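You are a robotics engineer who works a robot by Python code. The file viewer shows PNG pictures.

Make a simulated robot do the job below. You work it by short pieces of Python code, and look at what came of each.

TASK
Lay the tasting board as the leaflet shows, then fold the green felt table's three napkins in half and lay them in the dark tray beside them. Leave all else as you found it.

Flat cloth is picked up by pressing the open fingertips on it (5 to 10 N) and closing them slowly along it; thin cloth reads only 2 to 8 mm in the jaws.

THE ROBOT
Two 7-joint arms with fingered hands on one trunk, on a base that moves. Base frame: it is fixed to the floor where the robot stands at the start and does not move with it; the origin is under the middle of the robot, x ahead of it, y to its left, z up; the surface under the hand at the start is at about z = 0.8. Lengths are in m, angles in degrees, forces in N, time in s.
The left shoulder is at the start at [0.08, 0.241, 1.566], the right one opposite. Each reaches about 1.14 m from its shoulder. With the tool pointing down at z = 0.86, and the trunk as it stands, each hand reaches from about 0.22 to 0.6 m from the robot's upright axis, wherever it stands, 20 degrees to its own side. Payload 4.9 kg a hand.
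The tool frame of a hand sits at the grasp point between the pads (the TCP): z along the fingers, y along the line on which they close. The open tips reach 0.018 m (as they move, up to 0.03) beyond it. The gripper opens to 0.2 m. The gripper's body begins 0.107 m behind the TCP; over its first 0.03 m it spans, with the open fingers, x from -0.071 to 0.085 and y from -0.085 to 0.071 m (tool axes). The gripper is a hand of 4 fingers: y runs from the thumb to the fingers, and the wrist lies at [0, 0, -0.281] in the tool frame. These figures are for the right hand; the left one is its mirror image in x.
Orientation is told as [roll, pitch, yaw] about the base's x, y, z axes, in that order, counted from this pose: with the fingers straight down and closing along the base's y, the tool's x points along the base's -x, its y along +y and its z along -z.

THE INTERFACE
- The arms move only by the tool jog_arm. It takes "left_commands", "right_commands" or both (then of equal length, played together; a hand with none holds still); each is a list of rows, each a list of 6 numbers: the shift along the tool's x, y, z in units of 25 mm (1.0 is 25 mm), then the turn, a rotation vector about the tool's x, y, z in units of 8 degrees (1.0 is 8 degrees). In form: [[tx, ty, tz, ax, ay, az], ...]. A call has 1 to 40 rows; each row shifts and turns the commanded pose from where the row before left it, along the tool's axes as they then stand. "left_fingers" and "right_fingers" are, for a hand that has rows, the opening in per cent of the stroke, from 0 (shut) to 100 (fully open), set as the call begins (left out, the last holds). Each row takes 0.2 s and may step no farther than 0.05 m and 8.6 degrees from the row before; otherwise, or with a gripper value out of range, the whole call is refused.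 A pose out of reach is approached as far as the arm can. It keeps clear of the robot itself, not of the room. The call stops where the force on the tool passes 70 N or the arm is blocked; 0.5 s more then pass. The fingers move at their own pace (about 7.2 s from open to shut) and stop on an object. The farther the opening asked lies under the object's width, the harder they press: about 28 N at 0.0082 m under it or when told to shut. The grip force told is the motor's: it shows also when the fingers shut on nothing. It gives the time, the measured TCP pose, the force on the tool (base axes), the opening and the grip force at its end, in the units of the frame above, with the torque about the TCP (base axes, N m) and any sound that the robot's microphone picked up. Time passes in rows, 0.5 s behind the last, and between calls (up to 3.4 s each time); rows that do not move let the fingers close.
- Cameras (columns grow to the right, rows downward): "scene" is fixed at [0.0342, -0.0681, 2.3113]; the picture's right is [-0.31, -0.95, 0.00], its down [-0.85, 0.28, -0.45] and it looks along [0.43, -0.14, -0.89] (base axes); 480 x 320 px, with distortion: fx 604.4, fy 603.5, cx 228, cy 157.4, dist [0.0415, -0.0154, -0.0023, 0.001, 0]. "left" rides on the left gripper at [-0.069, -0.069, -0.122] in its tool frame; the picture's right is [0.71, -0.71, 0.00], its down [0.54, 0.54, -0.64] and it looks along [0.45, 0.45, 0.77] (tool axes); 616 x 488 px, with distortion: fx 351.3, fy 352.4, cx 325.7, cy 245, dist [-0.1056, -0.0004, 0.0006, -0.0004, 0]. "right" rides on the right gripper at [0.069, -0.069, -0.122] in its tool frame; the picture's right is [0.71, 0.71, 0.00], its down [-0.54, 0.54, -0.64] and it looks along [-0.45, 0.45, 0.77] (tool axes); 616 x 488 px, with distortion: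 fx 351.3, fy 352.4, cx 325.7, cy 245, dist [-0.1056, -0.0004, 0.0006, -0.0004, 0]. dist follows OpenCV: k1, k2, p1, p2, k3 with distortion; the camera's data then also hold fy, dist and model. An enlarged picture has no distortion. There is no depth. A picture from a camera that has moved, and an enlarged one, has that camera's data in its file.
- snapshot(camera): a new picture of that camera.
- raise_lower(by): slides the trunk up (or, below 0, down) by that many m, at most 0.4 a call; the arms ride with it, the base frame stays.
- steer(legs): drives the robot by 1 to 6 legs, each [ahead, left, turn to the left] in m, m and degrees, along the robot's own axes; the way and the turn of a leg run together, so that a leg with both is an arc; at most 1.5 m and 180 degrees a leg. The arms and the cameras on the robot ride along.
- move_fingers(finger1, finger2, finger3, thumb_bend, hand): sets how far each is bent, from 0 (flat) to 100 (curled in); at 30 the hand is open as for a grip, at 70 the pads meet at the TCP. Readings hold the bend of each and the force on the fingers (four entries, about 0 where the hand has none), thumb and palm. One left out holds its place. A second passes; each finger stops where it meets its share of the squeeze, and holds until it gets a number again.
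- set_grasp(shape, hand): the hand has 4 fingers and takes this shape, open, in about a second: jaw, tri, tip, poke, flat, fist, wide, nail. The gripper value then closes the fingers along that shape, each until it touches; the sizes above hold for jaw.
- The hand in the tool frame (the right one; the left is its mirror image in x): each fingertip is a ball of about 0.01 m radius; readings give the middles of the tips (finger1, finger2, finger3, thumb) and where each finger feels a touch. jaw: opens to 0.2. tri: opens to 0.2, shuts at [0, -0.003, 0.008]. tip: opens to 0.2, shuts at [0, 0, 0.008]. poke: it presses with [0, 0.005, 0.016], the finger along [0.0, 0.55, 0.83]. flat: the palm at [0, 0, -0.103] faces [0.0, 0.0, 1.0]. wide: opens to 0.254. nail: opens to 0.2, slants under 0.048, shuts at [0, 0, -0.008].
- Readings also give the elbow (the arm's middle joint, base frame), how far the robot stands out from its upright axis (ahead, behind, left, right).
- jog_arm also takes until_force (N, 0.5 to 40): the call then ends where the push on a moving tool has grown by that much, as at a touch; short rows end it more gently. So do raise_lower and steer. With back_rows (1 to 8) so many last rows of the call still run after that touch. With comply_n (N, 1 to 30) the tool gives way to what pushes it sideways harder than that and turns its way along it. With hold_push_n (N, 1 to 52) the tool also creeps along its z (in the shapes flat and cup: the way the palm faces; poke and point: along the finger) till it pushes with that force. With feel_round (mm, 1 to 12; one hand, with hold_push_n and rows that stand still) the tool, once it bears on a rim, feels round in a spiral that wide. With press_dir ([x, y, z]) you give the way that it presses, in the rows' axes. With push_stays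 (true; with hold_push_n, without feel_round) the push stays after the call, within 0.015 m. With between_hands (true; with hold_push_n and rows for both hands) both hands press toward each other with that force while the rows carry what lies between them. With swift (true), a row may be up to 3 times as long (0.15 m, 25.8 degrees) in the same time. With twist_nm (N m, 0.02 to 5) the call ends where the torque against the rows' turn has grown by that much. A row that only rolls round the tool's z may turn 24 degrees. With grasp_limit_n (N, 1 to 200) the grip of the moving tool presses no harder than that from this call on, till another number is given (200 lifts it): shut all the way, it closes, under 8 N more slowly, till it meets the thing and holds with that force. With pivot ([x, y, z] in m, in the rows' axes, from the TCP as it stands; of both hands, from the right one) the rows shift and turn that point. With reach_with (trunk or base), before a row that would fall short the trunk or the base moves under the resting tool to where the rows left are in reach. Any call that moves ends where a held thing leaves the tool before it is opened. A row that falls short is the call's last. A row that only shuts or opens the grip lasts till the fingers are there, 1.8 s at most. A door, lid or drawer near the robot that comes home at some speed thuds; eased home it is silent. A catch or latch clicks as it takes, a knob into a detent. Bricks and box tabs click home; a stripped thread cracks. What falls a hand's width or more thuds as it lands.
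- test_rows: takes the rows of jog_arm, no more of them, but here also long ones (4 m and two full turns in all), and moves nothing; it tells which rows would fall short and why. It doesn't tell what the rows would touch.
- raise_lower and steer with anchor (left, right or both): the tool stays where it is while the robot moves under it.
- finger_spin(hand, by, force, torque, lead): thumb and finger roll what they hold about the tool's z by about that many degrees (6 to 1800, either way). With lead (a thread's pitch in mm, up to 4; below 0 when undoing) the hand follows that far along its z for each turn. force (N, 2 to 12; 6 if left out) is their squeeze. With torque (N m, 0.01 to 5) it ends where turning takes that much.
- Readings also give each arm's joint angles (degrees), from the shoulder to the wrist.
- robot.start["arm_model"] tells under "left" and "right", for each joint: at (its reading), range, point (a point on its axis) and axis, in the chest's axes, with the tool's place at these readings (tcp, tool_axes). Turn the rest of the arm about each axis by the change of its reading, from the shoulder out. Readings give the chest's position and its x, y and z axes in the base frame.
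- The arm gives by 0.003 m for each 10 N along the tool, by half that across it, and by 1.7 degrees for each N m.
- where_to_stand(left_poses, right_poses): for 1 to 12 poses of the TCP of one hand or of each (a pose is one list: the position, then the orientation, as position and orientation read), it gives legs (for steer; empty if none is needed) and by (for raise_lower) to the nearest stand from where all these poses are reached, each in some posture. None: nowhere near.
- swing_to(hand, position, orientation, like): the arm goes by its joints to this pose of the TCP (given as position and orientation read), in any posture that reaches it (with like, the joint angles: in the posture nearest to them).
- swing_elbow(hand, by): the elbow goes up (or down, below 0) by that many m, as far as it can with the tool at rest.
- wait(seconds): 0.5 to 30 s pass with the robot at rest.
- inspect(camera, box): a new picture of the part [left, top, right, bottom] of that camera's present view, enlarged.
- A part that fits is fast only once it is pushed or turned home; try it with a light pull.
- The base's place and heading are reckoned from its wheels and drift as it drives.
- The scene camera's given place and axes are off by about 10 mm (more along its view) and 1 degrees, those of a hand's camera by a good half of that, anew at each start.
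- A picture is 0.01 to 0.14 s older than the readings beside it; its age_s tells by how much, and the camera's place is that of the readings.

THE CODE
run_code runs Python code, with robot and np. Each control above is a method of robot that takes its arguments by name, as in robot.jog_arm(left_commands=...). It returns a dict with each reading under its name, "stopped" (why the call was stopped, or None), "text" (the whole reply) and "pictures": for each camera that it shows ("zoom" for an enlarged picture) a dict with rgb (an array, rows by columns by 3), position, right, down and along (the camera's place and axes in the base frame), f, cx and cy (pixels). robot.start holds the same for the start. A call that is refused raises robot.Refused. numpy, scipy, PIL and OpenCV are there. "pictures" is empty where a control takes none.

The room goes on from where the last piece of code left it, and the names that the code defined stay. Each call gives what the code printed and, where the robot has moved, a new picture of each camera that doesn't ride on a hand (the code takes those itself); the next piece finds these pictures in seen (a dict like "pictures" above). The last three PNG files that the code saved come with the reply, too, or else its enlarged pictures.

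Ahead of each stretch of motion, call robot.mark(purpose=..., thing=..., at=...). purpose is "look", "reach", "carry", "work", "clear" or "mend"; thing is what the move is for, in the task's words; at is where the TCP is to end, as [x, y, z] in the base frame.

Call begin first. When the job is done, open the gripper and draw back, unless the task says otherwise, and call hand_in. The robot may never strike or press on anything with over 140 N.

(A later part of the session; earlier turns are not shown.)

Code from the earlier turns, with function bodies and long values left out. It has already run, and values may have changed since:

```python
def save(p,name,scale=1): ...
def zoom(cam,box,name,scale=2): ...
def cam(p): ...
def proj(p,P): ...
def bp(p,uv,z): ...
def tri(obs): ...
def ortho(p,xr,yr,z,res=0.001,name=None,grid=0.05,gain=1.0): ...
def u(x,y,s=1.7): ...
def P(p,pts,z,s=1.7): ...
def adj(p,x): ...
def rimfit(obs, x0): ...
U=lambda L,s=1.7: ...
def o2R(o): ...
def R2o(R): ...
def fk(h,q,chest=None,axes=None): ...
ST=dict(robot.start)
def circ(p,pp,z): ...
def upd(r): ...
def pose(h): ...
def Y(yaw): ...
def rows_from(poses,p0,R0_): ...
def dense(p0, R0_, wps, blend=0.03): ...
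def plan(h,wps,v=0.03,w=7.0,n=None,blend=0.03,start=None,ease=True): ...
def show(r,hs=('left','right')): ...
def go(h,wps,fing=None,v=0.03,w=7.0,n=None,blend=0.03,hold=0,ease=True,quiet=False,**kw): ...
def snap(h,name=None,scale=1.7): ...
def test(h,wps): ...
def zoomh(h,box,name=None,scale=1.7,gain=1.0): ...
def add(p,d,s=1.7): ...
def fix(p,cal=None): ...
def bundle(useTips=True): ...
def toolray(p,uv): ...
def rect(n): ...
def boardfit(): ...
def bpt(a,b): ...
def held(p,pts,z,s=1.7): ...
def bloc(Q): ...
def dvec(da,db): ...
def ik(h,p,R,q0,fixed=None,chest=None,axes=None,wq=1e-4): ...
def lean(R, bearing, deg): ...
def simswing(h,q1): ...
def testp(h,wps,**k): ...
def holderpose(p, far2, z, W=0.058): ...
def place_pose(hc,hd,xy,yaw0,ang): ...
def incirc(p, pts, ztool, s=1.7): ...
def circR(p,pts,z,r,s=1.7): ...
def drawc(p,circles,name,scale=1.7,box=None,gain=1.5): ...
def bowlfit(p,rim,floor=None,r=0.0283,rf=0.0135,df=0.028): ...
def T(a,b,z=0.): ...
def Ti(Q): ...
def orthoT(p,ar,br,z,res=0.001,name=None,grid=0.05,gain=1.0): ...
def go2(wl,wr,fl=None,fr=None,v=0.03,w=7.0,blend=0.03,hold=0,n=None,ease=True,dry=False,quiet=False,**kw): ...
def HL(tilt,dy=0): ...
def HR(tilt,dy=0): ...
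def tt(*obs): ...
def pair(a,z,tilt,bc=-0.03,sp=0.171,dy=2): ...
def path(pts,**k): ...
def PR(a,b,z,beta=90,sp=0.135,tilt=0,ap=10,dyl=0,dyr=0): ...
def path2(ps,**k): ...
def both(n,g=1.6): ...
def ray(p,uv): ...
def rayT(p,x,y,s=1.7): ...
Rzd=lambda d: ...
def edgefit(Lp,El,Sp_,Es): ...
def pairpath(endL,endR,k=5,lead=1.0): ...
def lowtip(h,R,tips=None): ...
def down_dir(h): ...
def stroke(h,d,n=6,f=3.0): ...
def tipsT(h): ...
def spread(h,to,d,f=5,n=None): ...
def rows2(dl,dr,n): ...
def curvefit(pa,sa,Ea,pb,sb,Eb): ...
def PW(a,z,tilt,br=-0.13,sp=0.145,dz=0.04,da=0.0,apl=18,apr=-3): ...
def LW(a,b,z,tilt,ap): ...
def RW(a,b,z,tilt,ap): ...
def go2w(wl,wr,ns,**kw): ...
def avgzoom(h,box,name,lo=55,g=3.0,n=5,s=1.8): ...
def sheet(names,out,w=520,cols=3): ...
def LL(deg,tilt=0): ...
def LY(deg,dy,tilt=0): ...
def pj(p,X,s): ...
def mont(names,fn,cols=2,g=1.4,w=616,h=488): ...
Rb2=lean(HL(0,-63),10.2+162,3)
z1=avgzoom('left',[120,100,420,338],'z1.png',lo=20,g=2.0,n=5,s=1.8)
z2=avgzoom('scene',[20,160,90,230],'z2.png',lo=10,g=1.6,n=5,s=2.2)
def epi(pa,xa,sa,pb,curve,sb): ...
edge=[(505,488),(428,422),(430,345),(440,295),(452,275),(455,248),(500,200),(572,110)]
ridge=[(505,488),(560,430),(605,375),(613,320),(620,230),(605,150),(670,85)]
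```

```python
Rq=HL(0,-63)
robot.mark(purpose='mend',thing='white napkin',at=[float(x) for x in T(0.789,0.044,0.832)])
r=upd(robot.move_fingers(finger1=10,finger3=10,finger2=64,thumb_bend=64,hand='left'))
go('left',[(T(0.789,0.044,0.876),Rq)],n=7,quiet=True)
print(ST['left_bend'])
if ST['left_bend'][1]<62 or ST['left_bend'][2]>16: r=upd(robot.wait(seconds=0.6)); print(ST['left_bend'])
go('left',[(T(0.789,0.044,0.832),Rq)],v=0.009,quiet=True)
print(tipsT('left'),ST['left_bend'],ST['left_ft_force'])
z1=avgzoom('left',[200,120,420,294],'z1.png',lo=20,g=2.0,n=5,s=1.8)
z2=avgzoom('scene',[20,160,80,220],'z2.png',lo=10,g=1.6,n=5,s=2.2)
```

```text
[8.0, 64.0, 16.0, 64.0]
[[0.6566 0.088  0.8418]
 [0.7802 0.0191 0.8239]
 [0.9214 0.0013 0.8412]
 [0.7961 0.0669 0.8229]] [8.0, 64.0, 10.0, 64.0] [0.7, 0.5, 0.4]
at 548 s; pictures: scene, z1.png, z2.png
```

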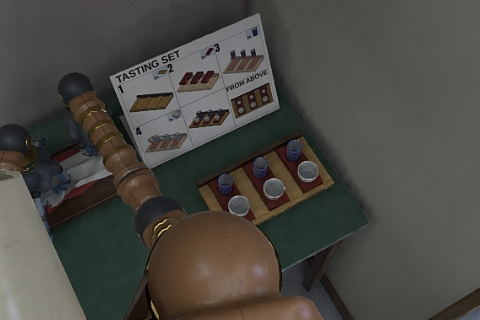

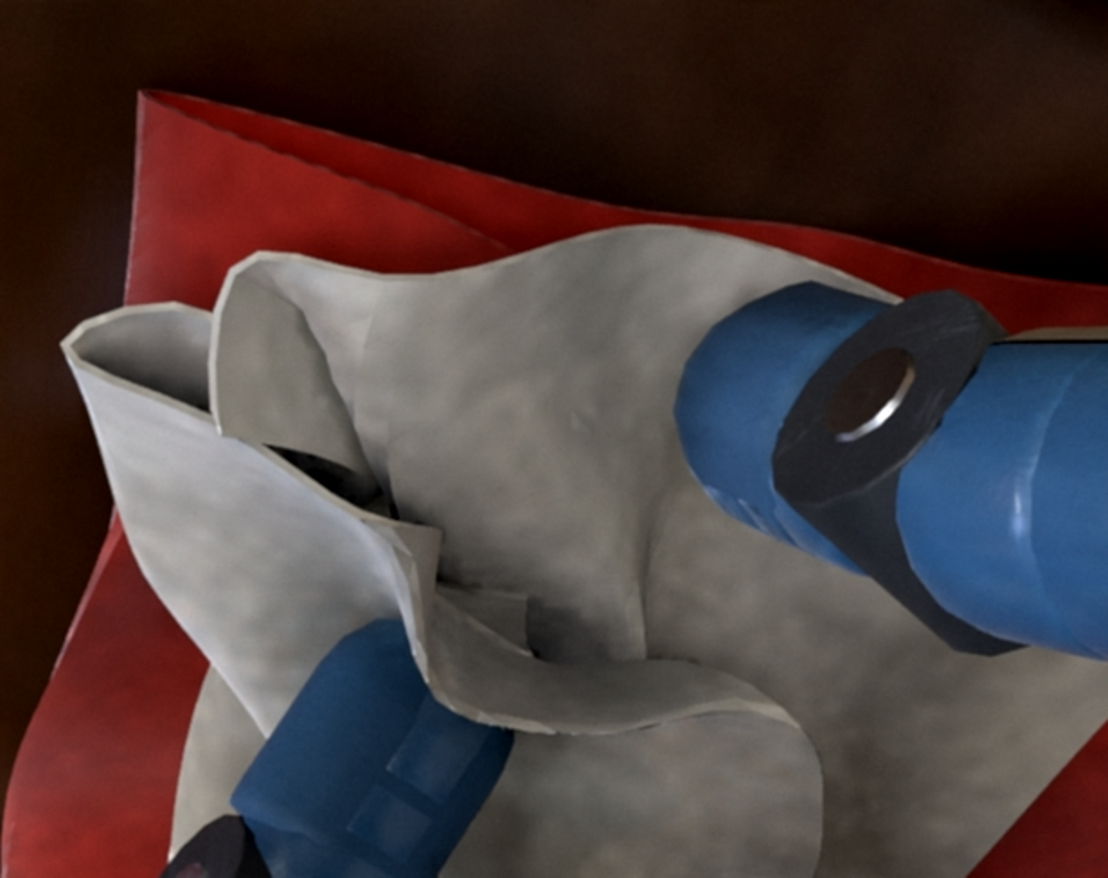

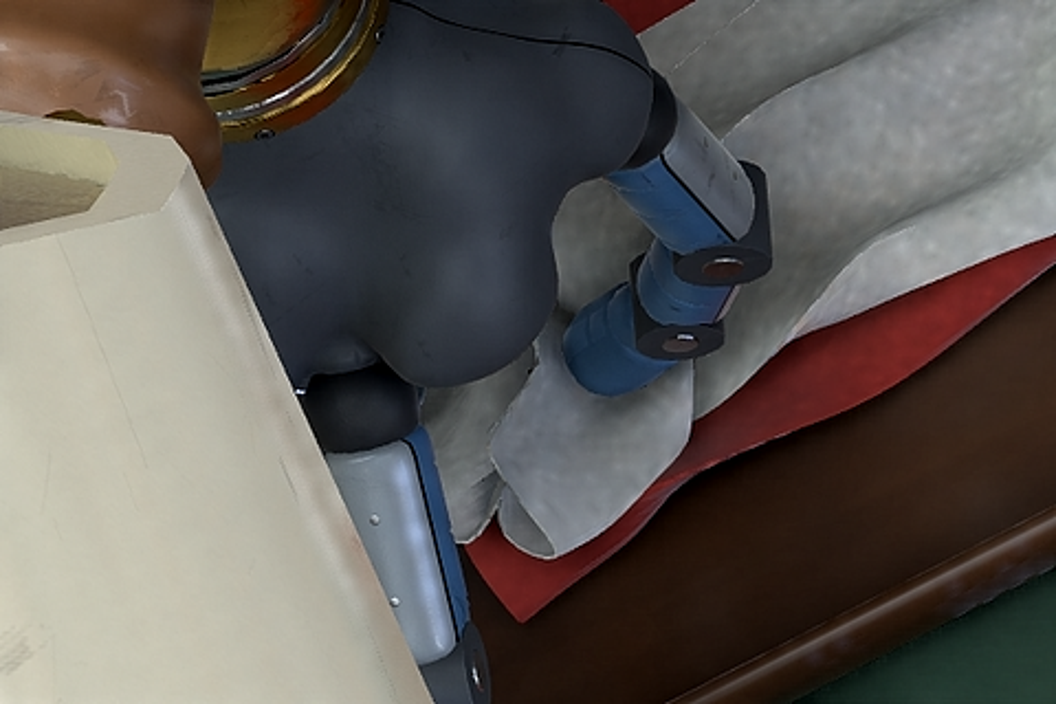

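```python
r=upd(robot.move_fingers(finger2=80,thumb_bend=80,hand='left'))
print(tipsT('left'),ST['left_bend'],ST['left_ft_force'])
z0=avgzoom('left',[200,120,420,294],'z0.png',lo=20,g=2.0,n=3,s=1.8)
robot.mark(purpose='mend',thing='white napkin',at=[float(x) for x in T(0.842,0.062,0.836)])
go('left',[(T(0.792,0.045,0.842),Rq),(T(0.806,0.051,0.845),Rq)],v=0.008,blend=0.008,quiet=True)
print(tipsT('left'), ST['left_bend'],ST['left_ft_force'],ST['right_ft_force'])
z1=avgzoom('left',[160,90,440,312],'z1.png',lo=20,g=2.0,n=5,s=1.8)
z2=avgzoom('scene',[20,160,80,220],'z2.png',lo=10,g=1.6,n=5,s=2.2)
```

```text
[[0.6565 0.0882 0.8417]
 [0.7845 0.0308 0.8279]
 [0.9214 0.0014 0.8415]
 [0.7898 0.048  0.8282]] [8.0, 70.0, 10.0, 69.0] [0.6, 0.4, -0.1]
[[0.6739 0.0943 0.855 ]
 [0.8024 0.0381 0.8409]
 [0.9395 0.0098 0.8544]
 [0.8076 0.0554 0.8413]] [8.0, 70.0, 10.0, 69.0] [-0.2, 0.2, -1.5] [-1.3, 1.1, -0.2]
at 551 s; pictures: scene, z0.png, z1.png, z2.png
```

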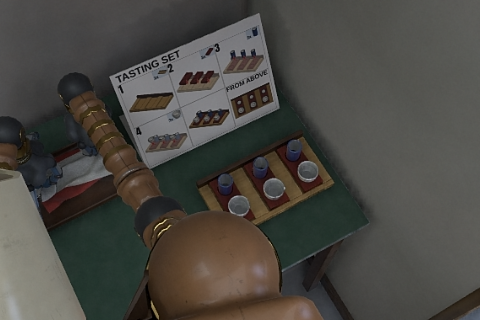

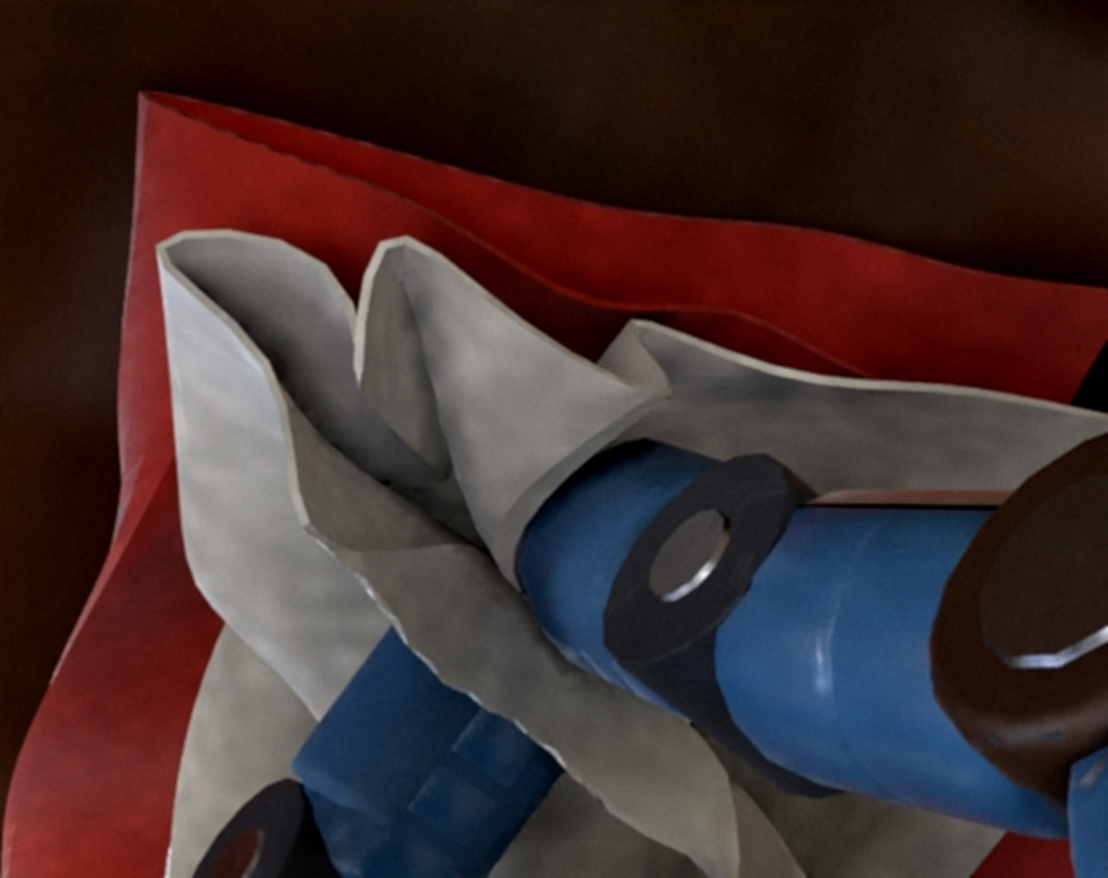

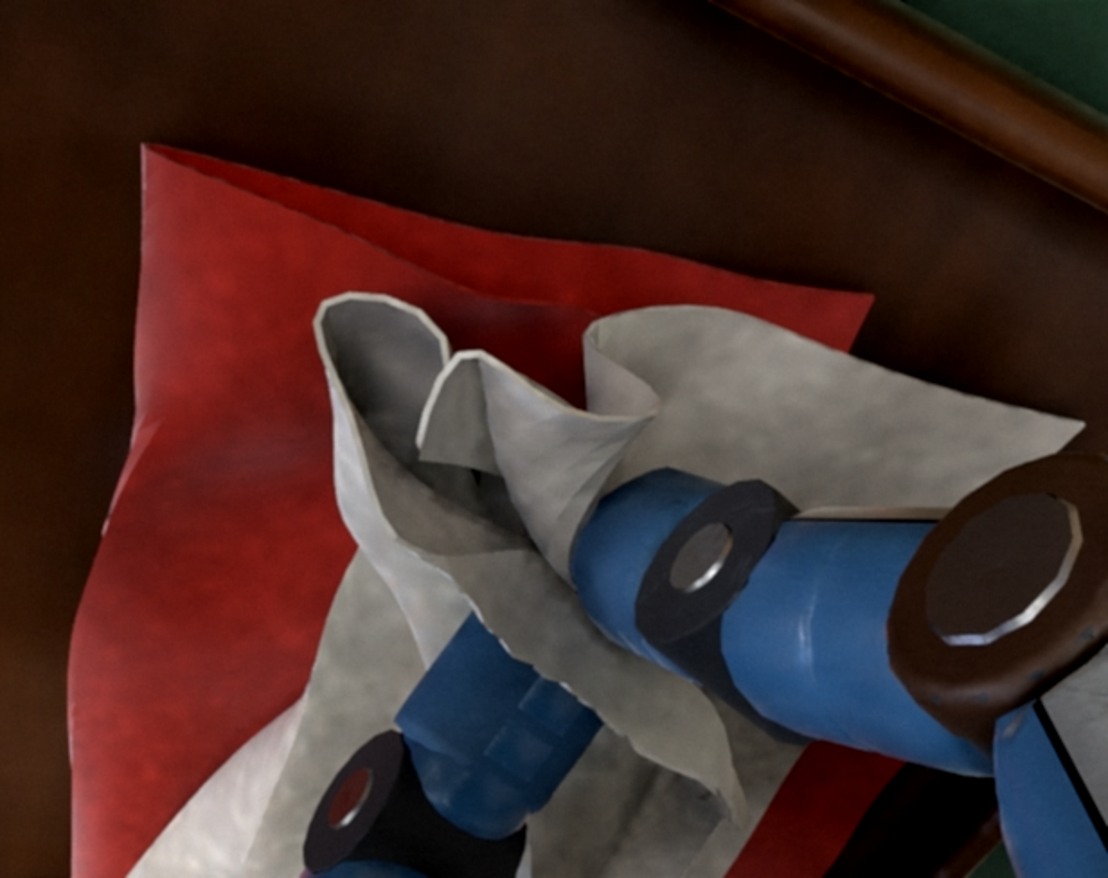

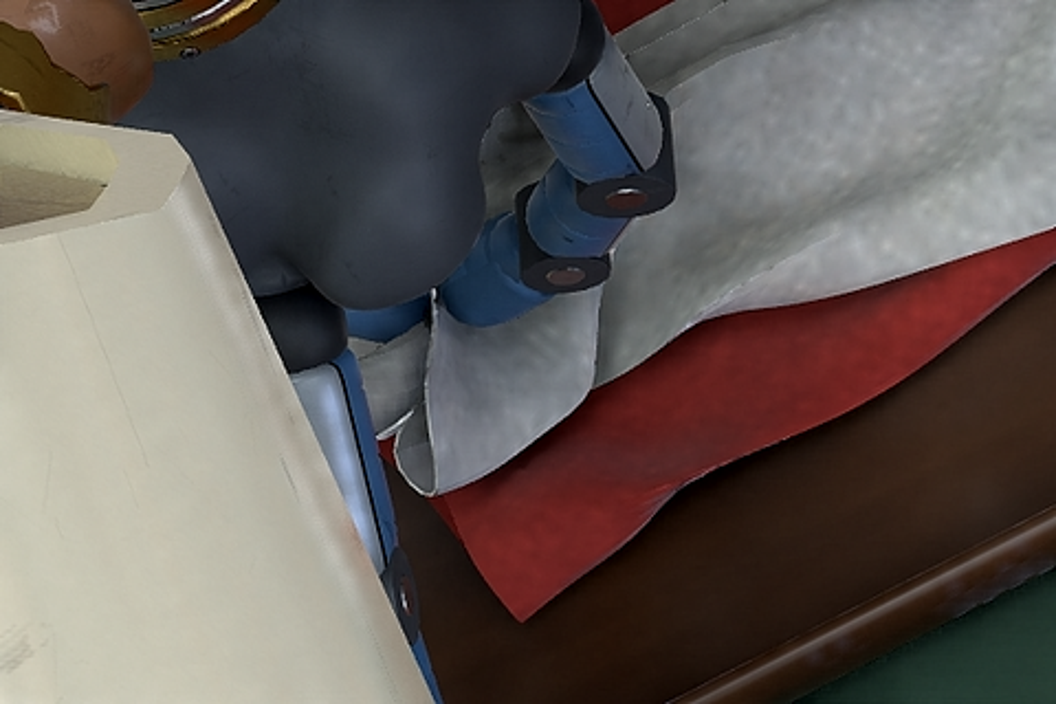

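```python
go('left',[(T(0.79,0.044,0.84),Rq),(T(0.785,0.042,0.832),Rq)],v=0.009,blend=0.006,quiet=True)
go('left',[(T(0.785,0.042,0.823),Rq)],v=0.002,ease=False,until_force=5,quiet=True)
print(ST['stopped'],tipsT('left'),ST['left_ft_force'])
z0=avgzoom('left',[200,120,420,294],'z0.png',lo=20,g=2.0,n=3,s=1.8)
```

```text
None [[ 0.6531  0.0856  0.8344]
 [ 0.7805  0.0272  0.8199]
 [ 0.918  -0.0012  0.8334]
 [ 0.7864  0.0454  0.8205]] [1.3, 0.3, 2.1]
at 554 s; pictures: scene, z0.png
```

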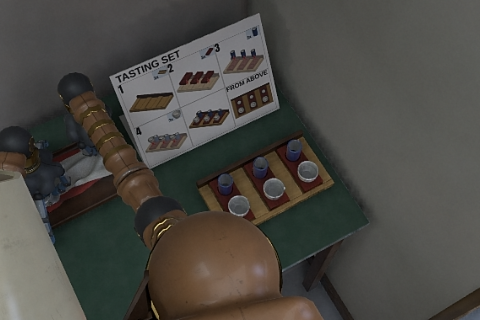

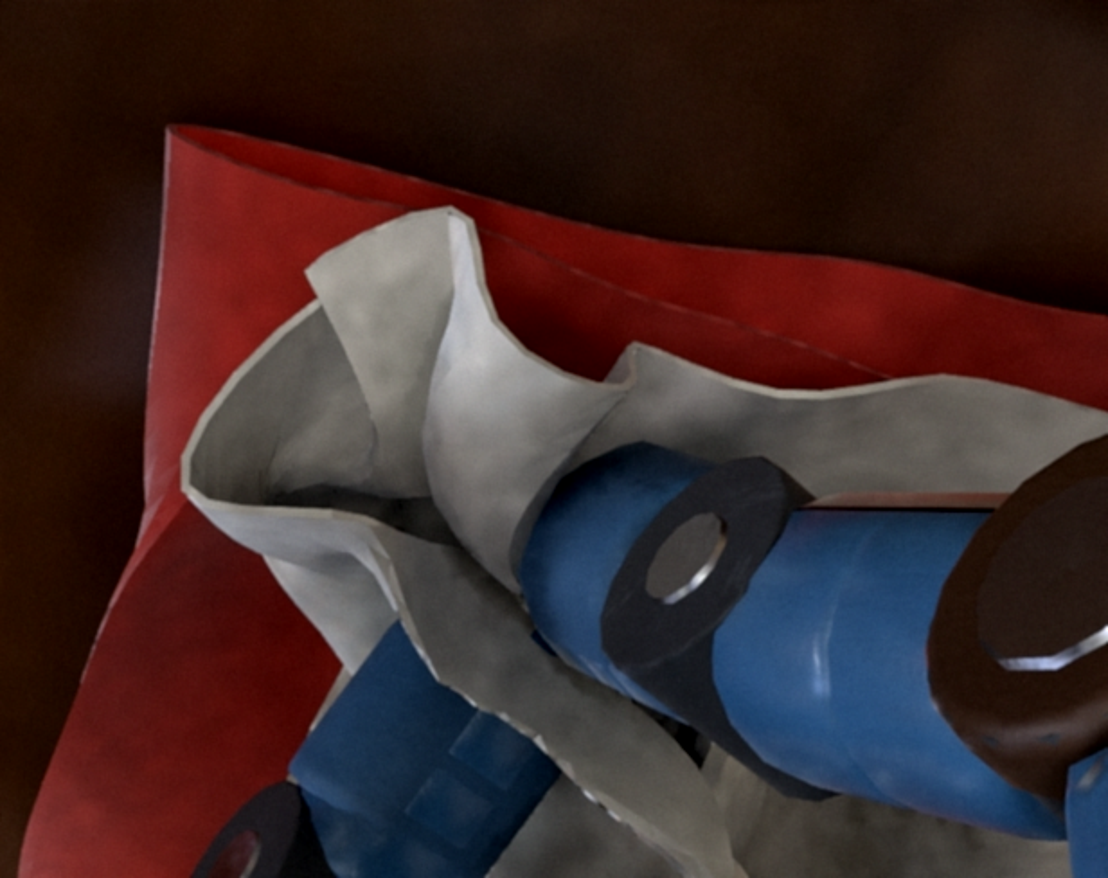

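```python
r=upd(robot.move_fingers(thumb_bend=59,hand='left'))
print(tipsT('left'),ST['left_bend'],ST['left_ft_force'])
z1=avgzoom('left',[200,100,440,290],'z1.png',lo=20,g=2.0,n=5,s=1.8)
z2=avgzoom('scene',[20,160,80,220],'z2.png',lo=10,g=1.6,n=5,s=2.2)
```

```text
[[ 0.6526  0.0842  0.8328]
 [ 0.788   0.0506  0.8336]
 [ 0.9182 -0.0003  0.8336]
 [ 0.7955  0.073   0.8189]] [8.0, 80.0, 10.0, 60.0] [0.5, 0.0, -0.2]
at 555 s; pictures: scene, z1.png, z2.png
```

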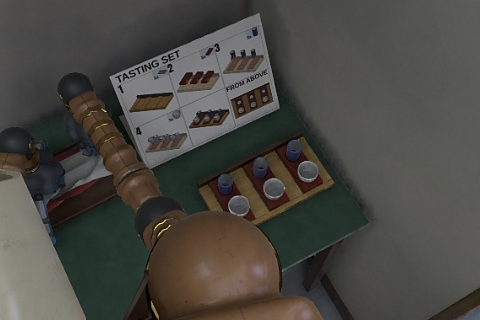

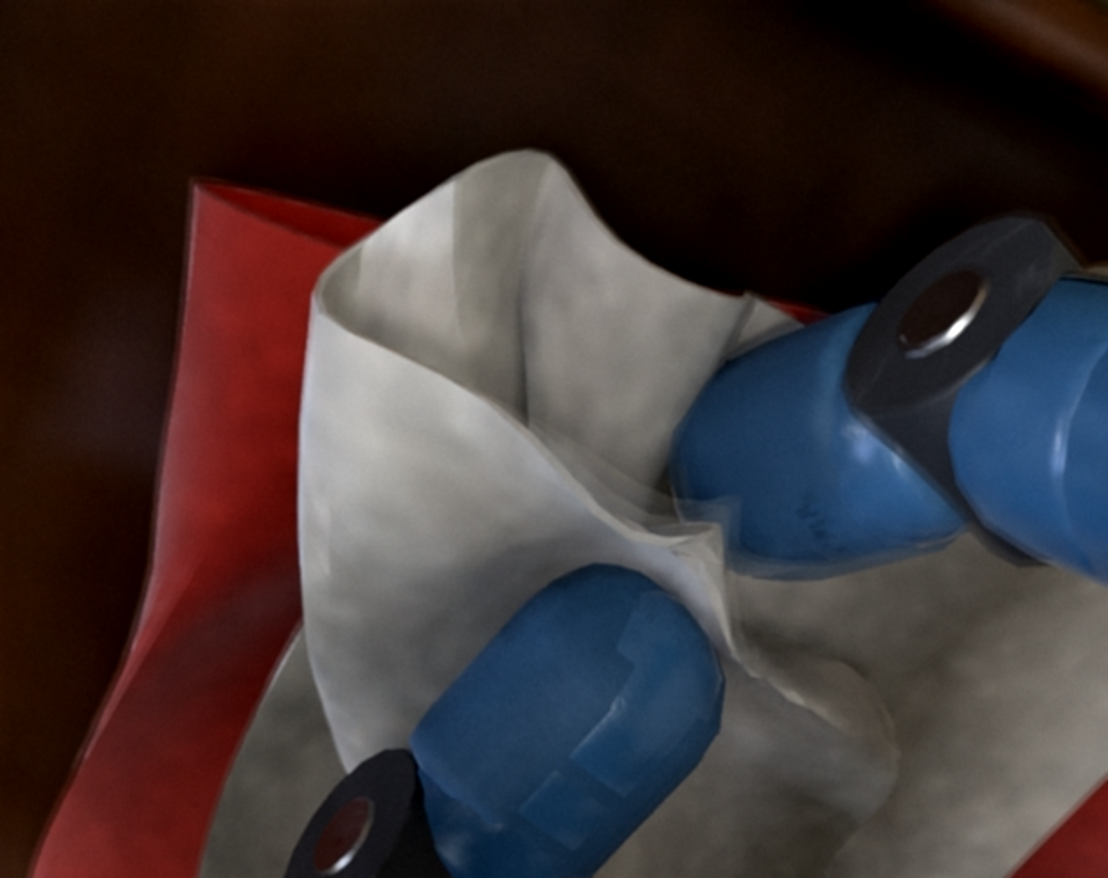

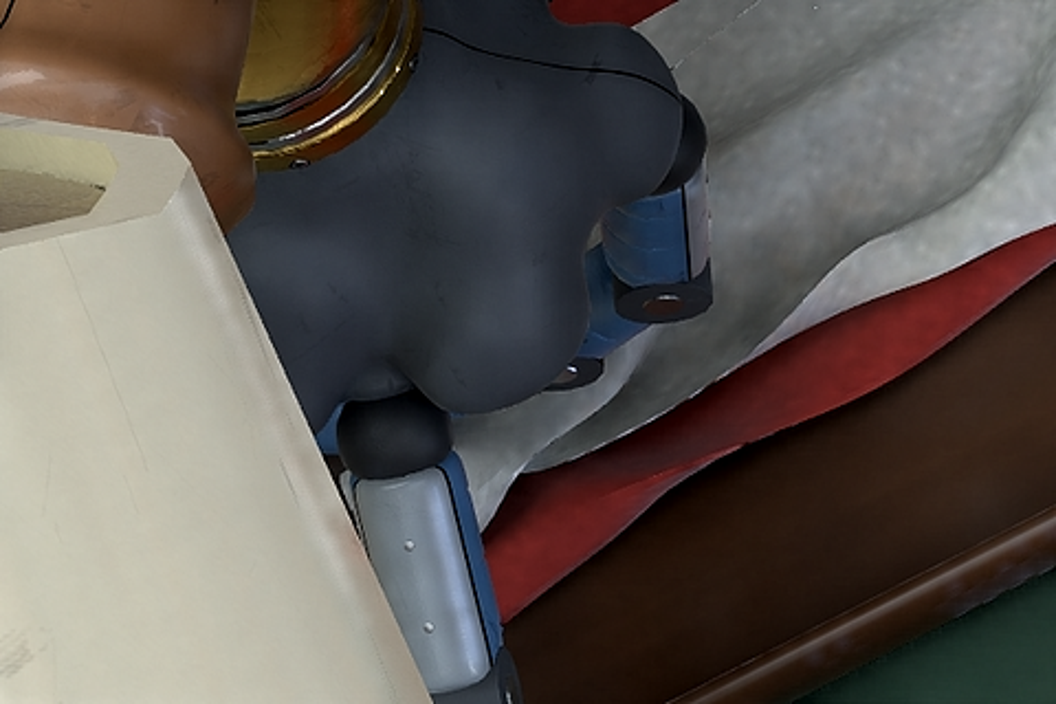

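```python
pl=snap('left','l.png')
z1=avgzoom('left',[230,120,430,278],'z1.png',lo=20,g=2.0,n=1,s=1.8)
pr=snap('right','r.png')
```

```text
at 555 s; pictures: l.png, z1.png, r.png
```

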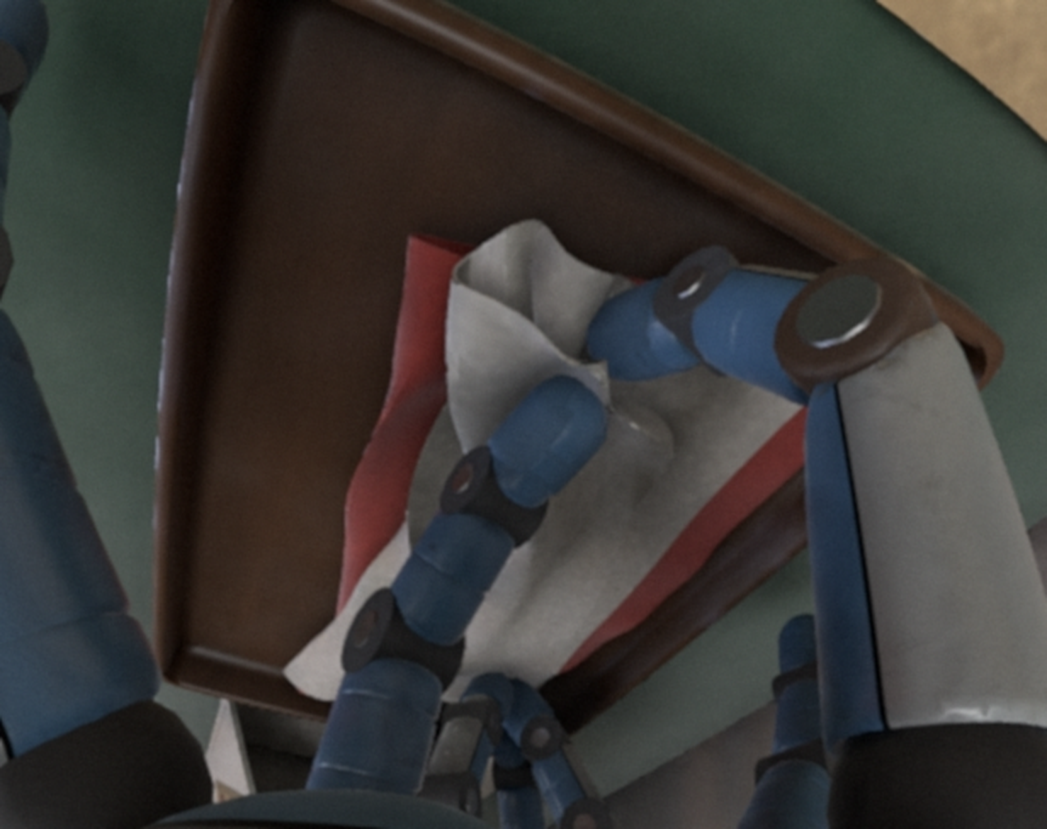

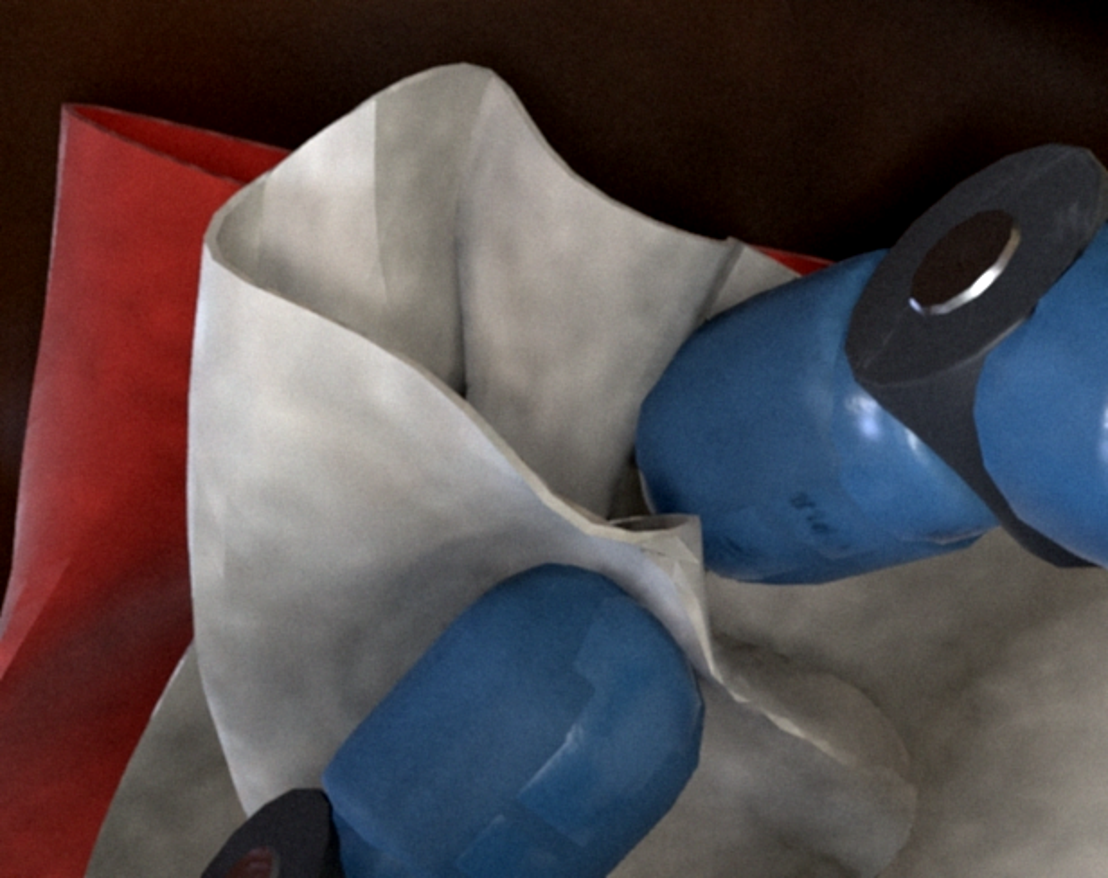

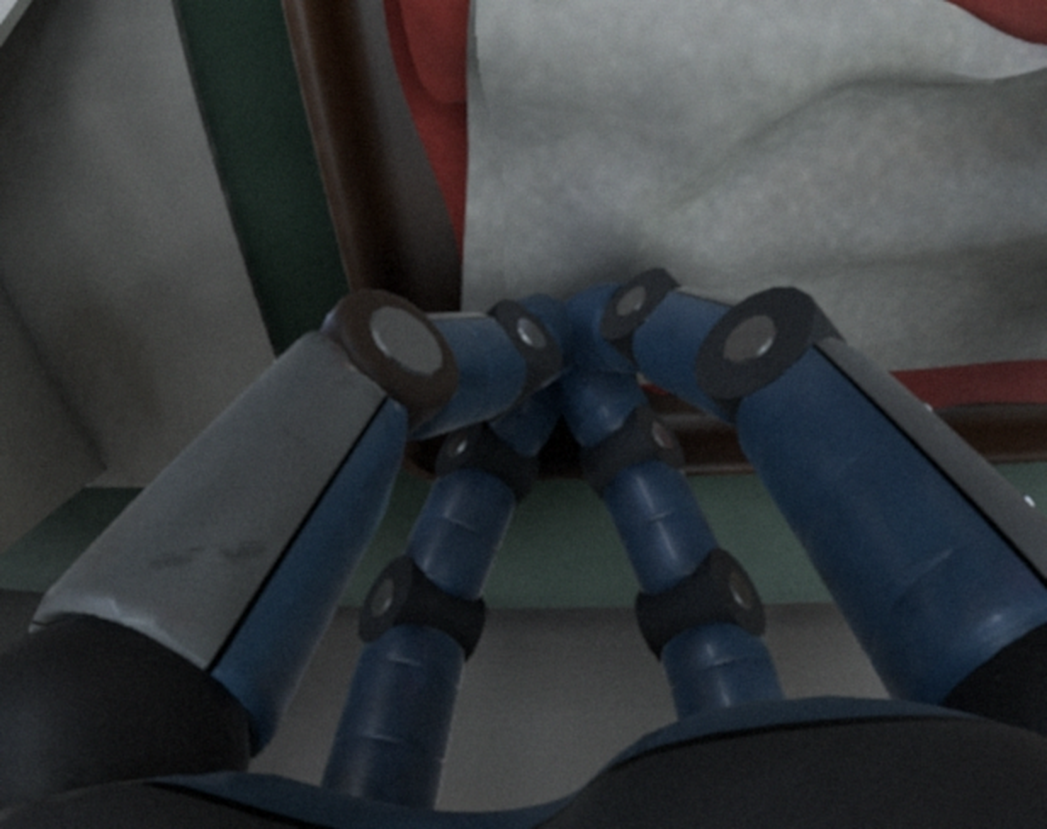

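```python
go('left',[(T(0.793,0.05,0.856),Rq)],v=0.012,quiet=True)
r=upd(robot.move_fingers(finger2=62,thumb_bend=68,hand='left'))
print(tipsT('left'),ST['left_bend'],ST['left_ft_force'])
z1=avgzoom('left',[220,110,420,268],'z1.png',lo=20,g=2.0,n=1,s=1.8)
z1=avgzoom('left',[220,110,420,268],'z1.png',lo=20,g=2.0,n=4,s=1.8)
z2=avgzoom('scene',[20,160,80,220],'z2.png',lo=10,g=1.6,n=5,s=2.2)
```

```text
[[0.6612 0.0948 0.8669]
 [0.7863 0.0295 0.8498]
 [0.9257 0.0071 0.8643]
 [0.7974 0.062  0.8496]] [8.0, 66.0, 10.0, 68.0] [-0.2, -0.7, -0.3]
at 558 s; pictures: scene, z1.png, z2.png
```

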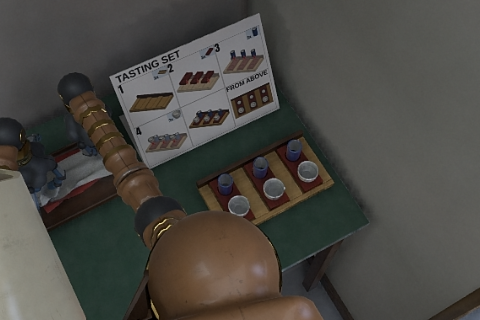

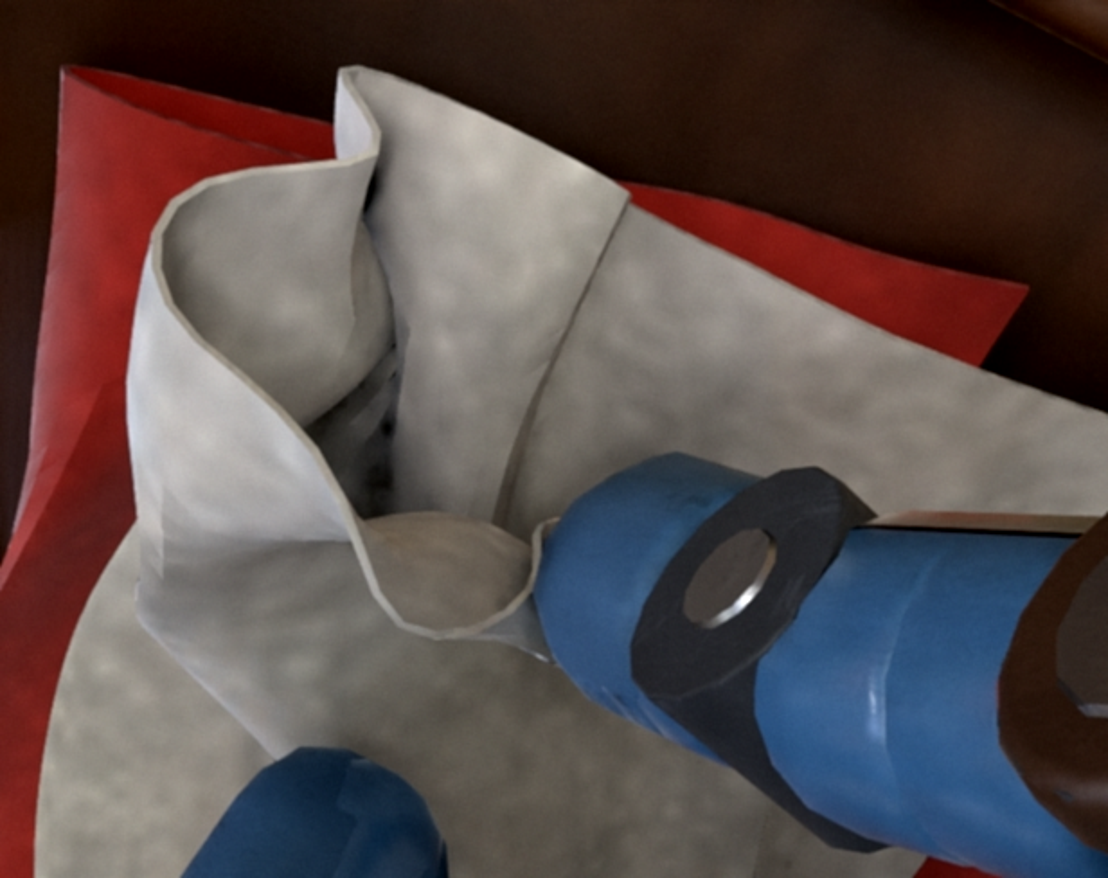

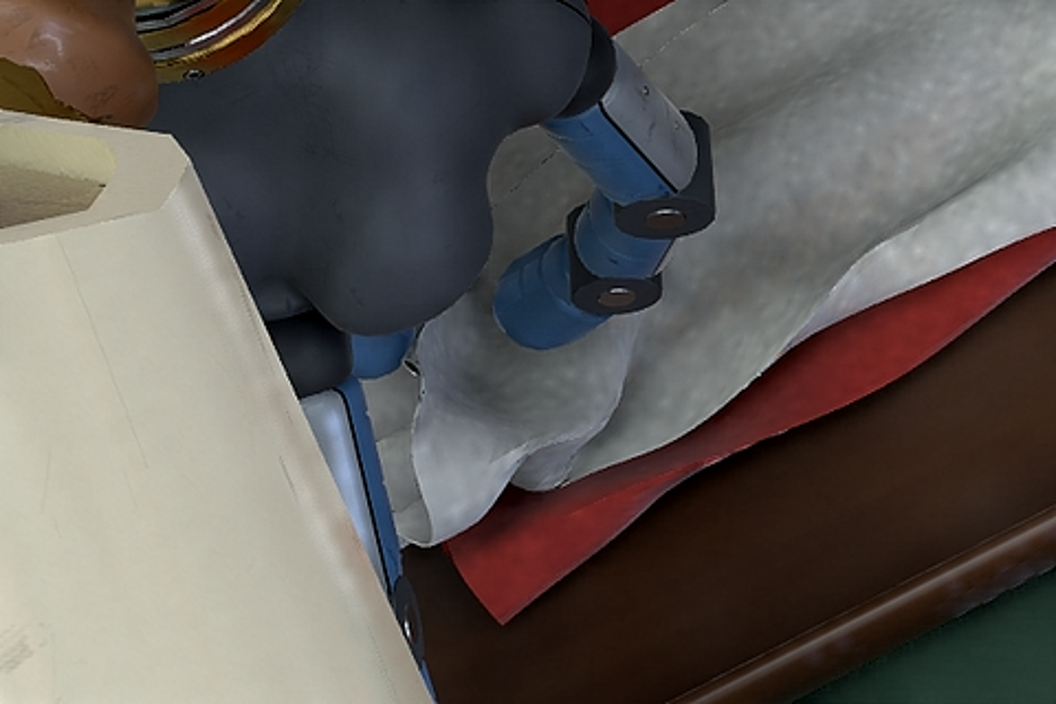

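```python
edge=[(425,547),(432,520),(415,470),(412,430),(422,385),(415,362),(418,330),(405,362)]
for x in [(155,250),(190,330),(300,430),(350,520),(385,610),(430,635),(500,615),(535,580),(548,525)]:
    print(x,epi(z1,x,1.8,z2,edge,2.2))
print(Ti(P(fix(z1),[(350,68),(630,192),(500,520),(1100,412)],0.813,1.8)))
```

```text
(155, 250) (array([0.7502, 0.0723, 0.841 ]), 0.0, array([429., 533.]))
(190, 330) (array([0.7546, 0.0698, 0.8456]), 0.0, array([427., 504.]))
(300, 430) (array([0.7647, 0.0678, 0.8494]), 0.0001, array([414., 457.]))
(350, 520) (array([0.7707, 0.0644, 0.8533]), 0.0001, array([414., 421.]))
(385, 610) (array([0.7756, 0.06  , 0.8562]), 0.0001, array([421., 390.]))
(430, 635) (array([0.7798, 0.0592, 0.8559]), 0.0, array([418., 373.]))
(500, 615) (array([0.7855, 0.0595, 0.8499]), 0.0, array([415., 363.]))
(535, 580) (array([0.7883, 0.0601, 0.8439]), 0.0, array([416., 364.]))
(548, 525) (array([0.7888, 0.0612, 0.8364]), 0.0, array([420., 378.]))
[[0.7596 0.0815 0.813 ]
 [0.7862 0.0826 0.813 ]
 [0.7906 0.0461 0.813 ]
 [0.8373 0.0836 0.813 ]]
at 558 s; pictures: none, as the robot has not moved
```

```python
go('left',[(T(0.796,0.066,0.857),Rq),(T(0.79,0.063,0.847),Rq)],v=0.007,blend=0.005,quiet=True)
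print(tipsT('left'),ST['left_bend'])
z1=avgzoom('left',[220,130,420,288],'z1.png',lo=20,g=2.0,n=1,s=1.8)
z1=avgzoom('left',[220,130,420,288],'z1.png',lo=20,g=2.0,n=4,s=1.8)
z2=avgzoom('scene',[20,160,80,220],'z2.png',lo=10,g=1.6,n=5,s=2.2)
```

```text
[[0.6569 0.1061 0.8569]
 [0.7796 0.0339 0.84  ]
 [0.9222 0.0207 0.8583]
 [0.7948 0.0774 0.8401]] [8.0, 62.0, 10.0, 68.0]
at 560 s; pictures: scene, z1.png, z2.png
```

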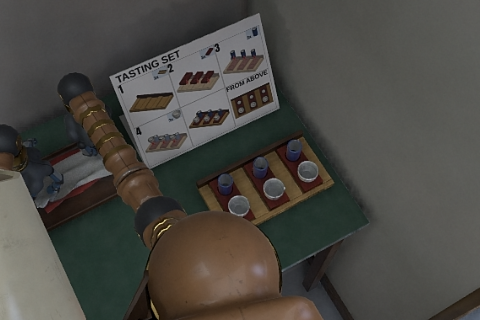

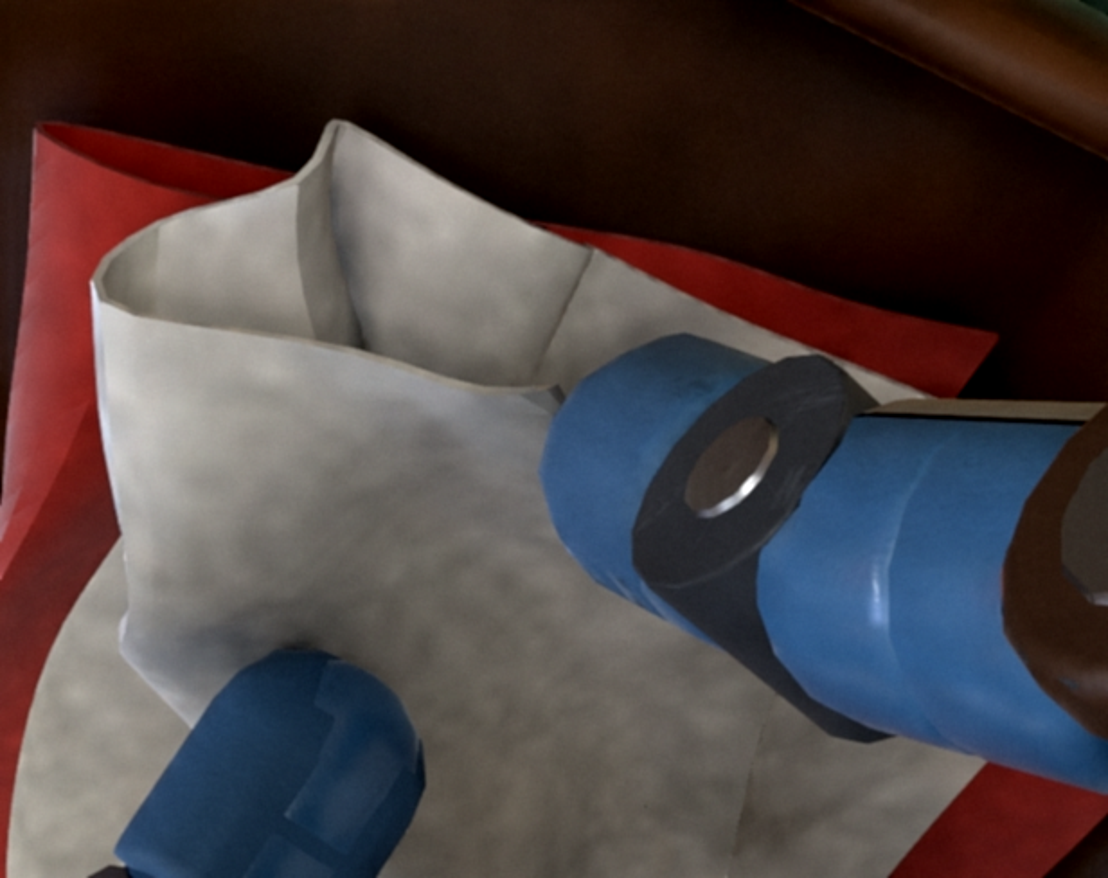

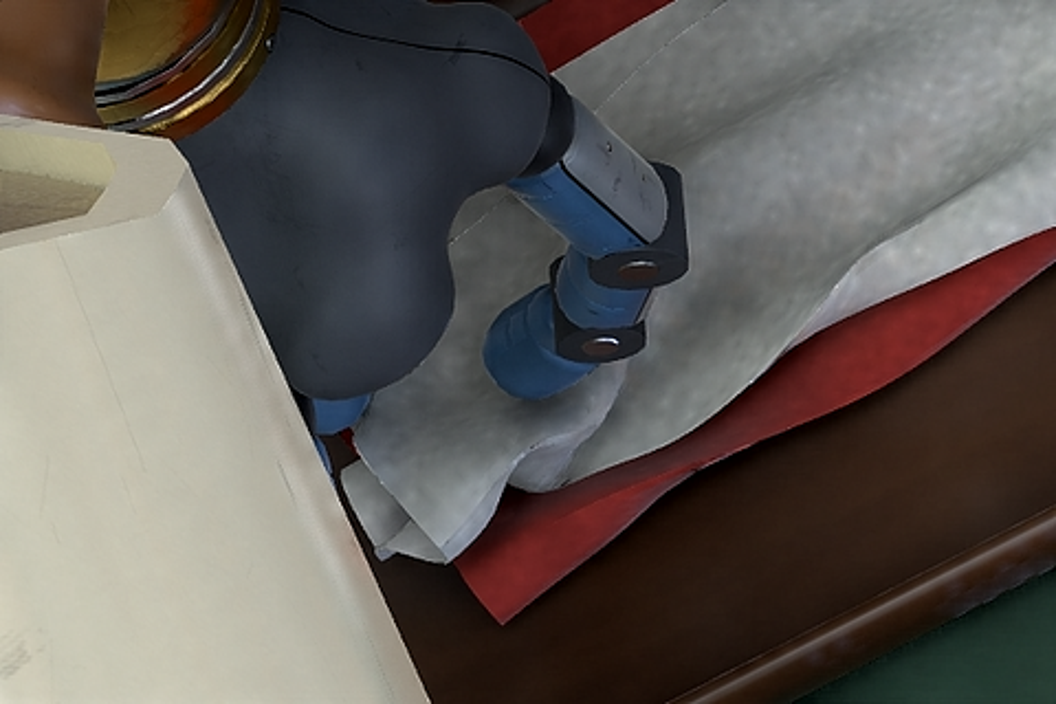

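```python
edge=[(447,562),(410,520),(372,472),(354,443),(360,420),(376,393)]
for x in [(95,288),(200,325),(350,345),(470,385),(552,388)]:
    print(x,epi(z1,x,1.8,z2,edge,2.2))
for z in (0.82,0.83,0.84): print(z,Ti(P(fix(z2),[(354,443),(360,420),(376,393),(450,243),(597,110)],z,2.2)).round(3).tolist())
print(Ti(P(fix(z1),[(735,875),(765,720)],0.815,1.8)))
```

```text
(95, 288) (array([0.7465, 0.0723, 0.8358]), 0.0001, array([441., 555.]))
(200, 325) (array([0.7547, 0.0747, 0.8389]), 0.0, array([414., 524.]))
(350, 345) (array([0.7659, 0.0773, 0.837 ]), 0.0001, array([388., 492.]))
(470, 385) (array([0.7756, 0.0791, 0.8387]), 0.0, array([363., 457.]))
(552, 388) (array([0.7825, 0.0796, 0.8346]), 0.0, array([355., 439.]))
0.82 [[0.789, 0.082, 0.82], [0.794, 0.079, 0.82], [0.799, 0.073, 0.82], [0.826, 0.045, 0.82], [0.841, 0.003, 0.82]]
0.83 [[0.784, 0.081, 0.83], [0.789, 0.077, 0.83], [0.793, 0.072, 0.83], [0.82, 0.044, 0.83], [0.836, 0.002, 0.83]]
0.84 [[0.779, 0.079, 0.84], [0.784, 0.076, 0.84], [0.788, 0.071, 0.84], [0.815, 0.043, 0.84], [0.83, 0.002, 0.84]]
[[0.8369 0.0193 0.815 ]
 [0.8275 0.0416 0.815 ]]
at 560 s; pictures: none, as the robot has not moved
```

```python
go('left',[(T(0.801,0.076,0.848),Rq),(T(0.800,0.075,0.838),Rq),(T(0.797,0.068,0.836),Rq)],v=0.007,blend=0.004,quiet=True)
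print(tipsT('left'),ST['left_bend'])
z1=avgzoom('left',[220,130,420,288],'z1.png',lo=20,g=2.0,n=1,s=1.8)
z1=avgzoom('left',[220,130,420,288],'z1.png',lo=20,g=2.0,n=4,s=1.8)
z2=avgzoom('scene',[20,160,80,220],'z2.png',lo=10,g=1.6,n=5,s=2.2)
```

```text
[[0.6648 0.1111 0.8464]
 [0.7873 0.039  0.8277]
 [0.9301 0.0257 0.8444]
 [0.8025 0.0825 0.8279]] [8.0, 62.0, 10.0, 68.0]
at 562 s; pictures: scene, z1.png, z2.png
```

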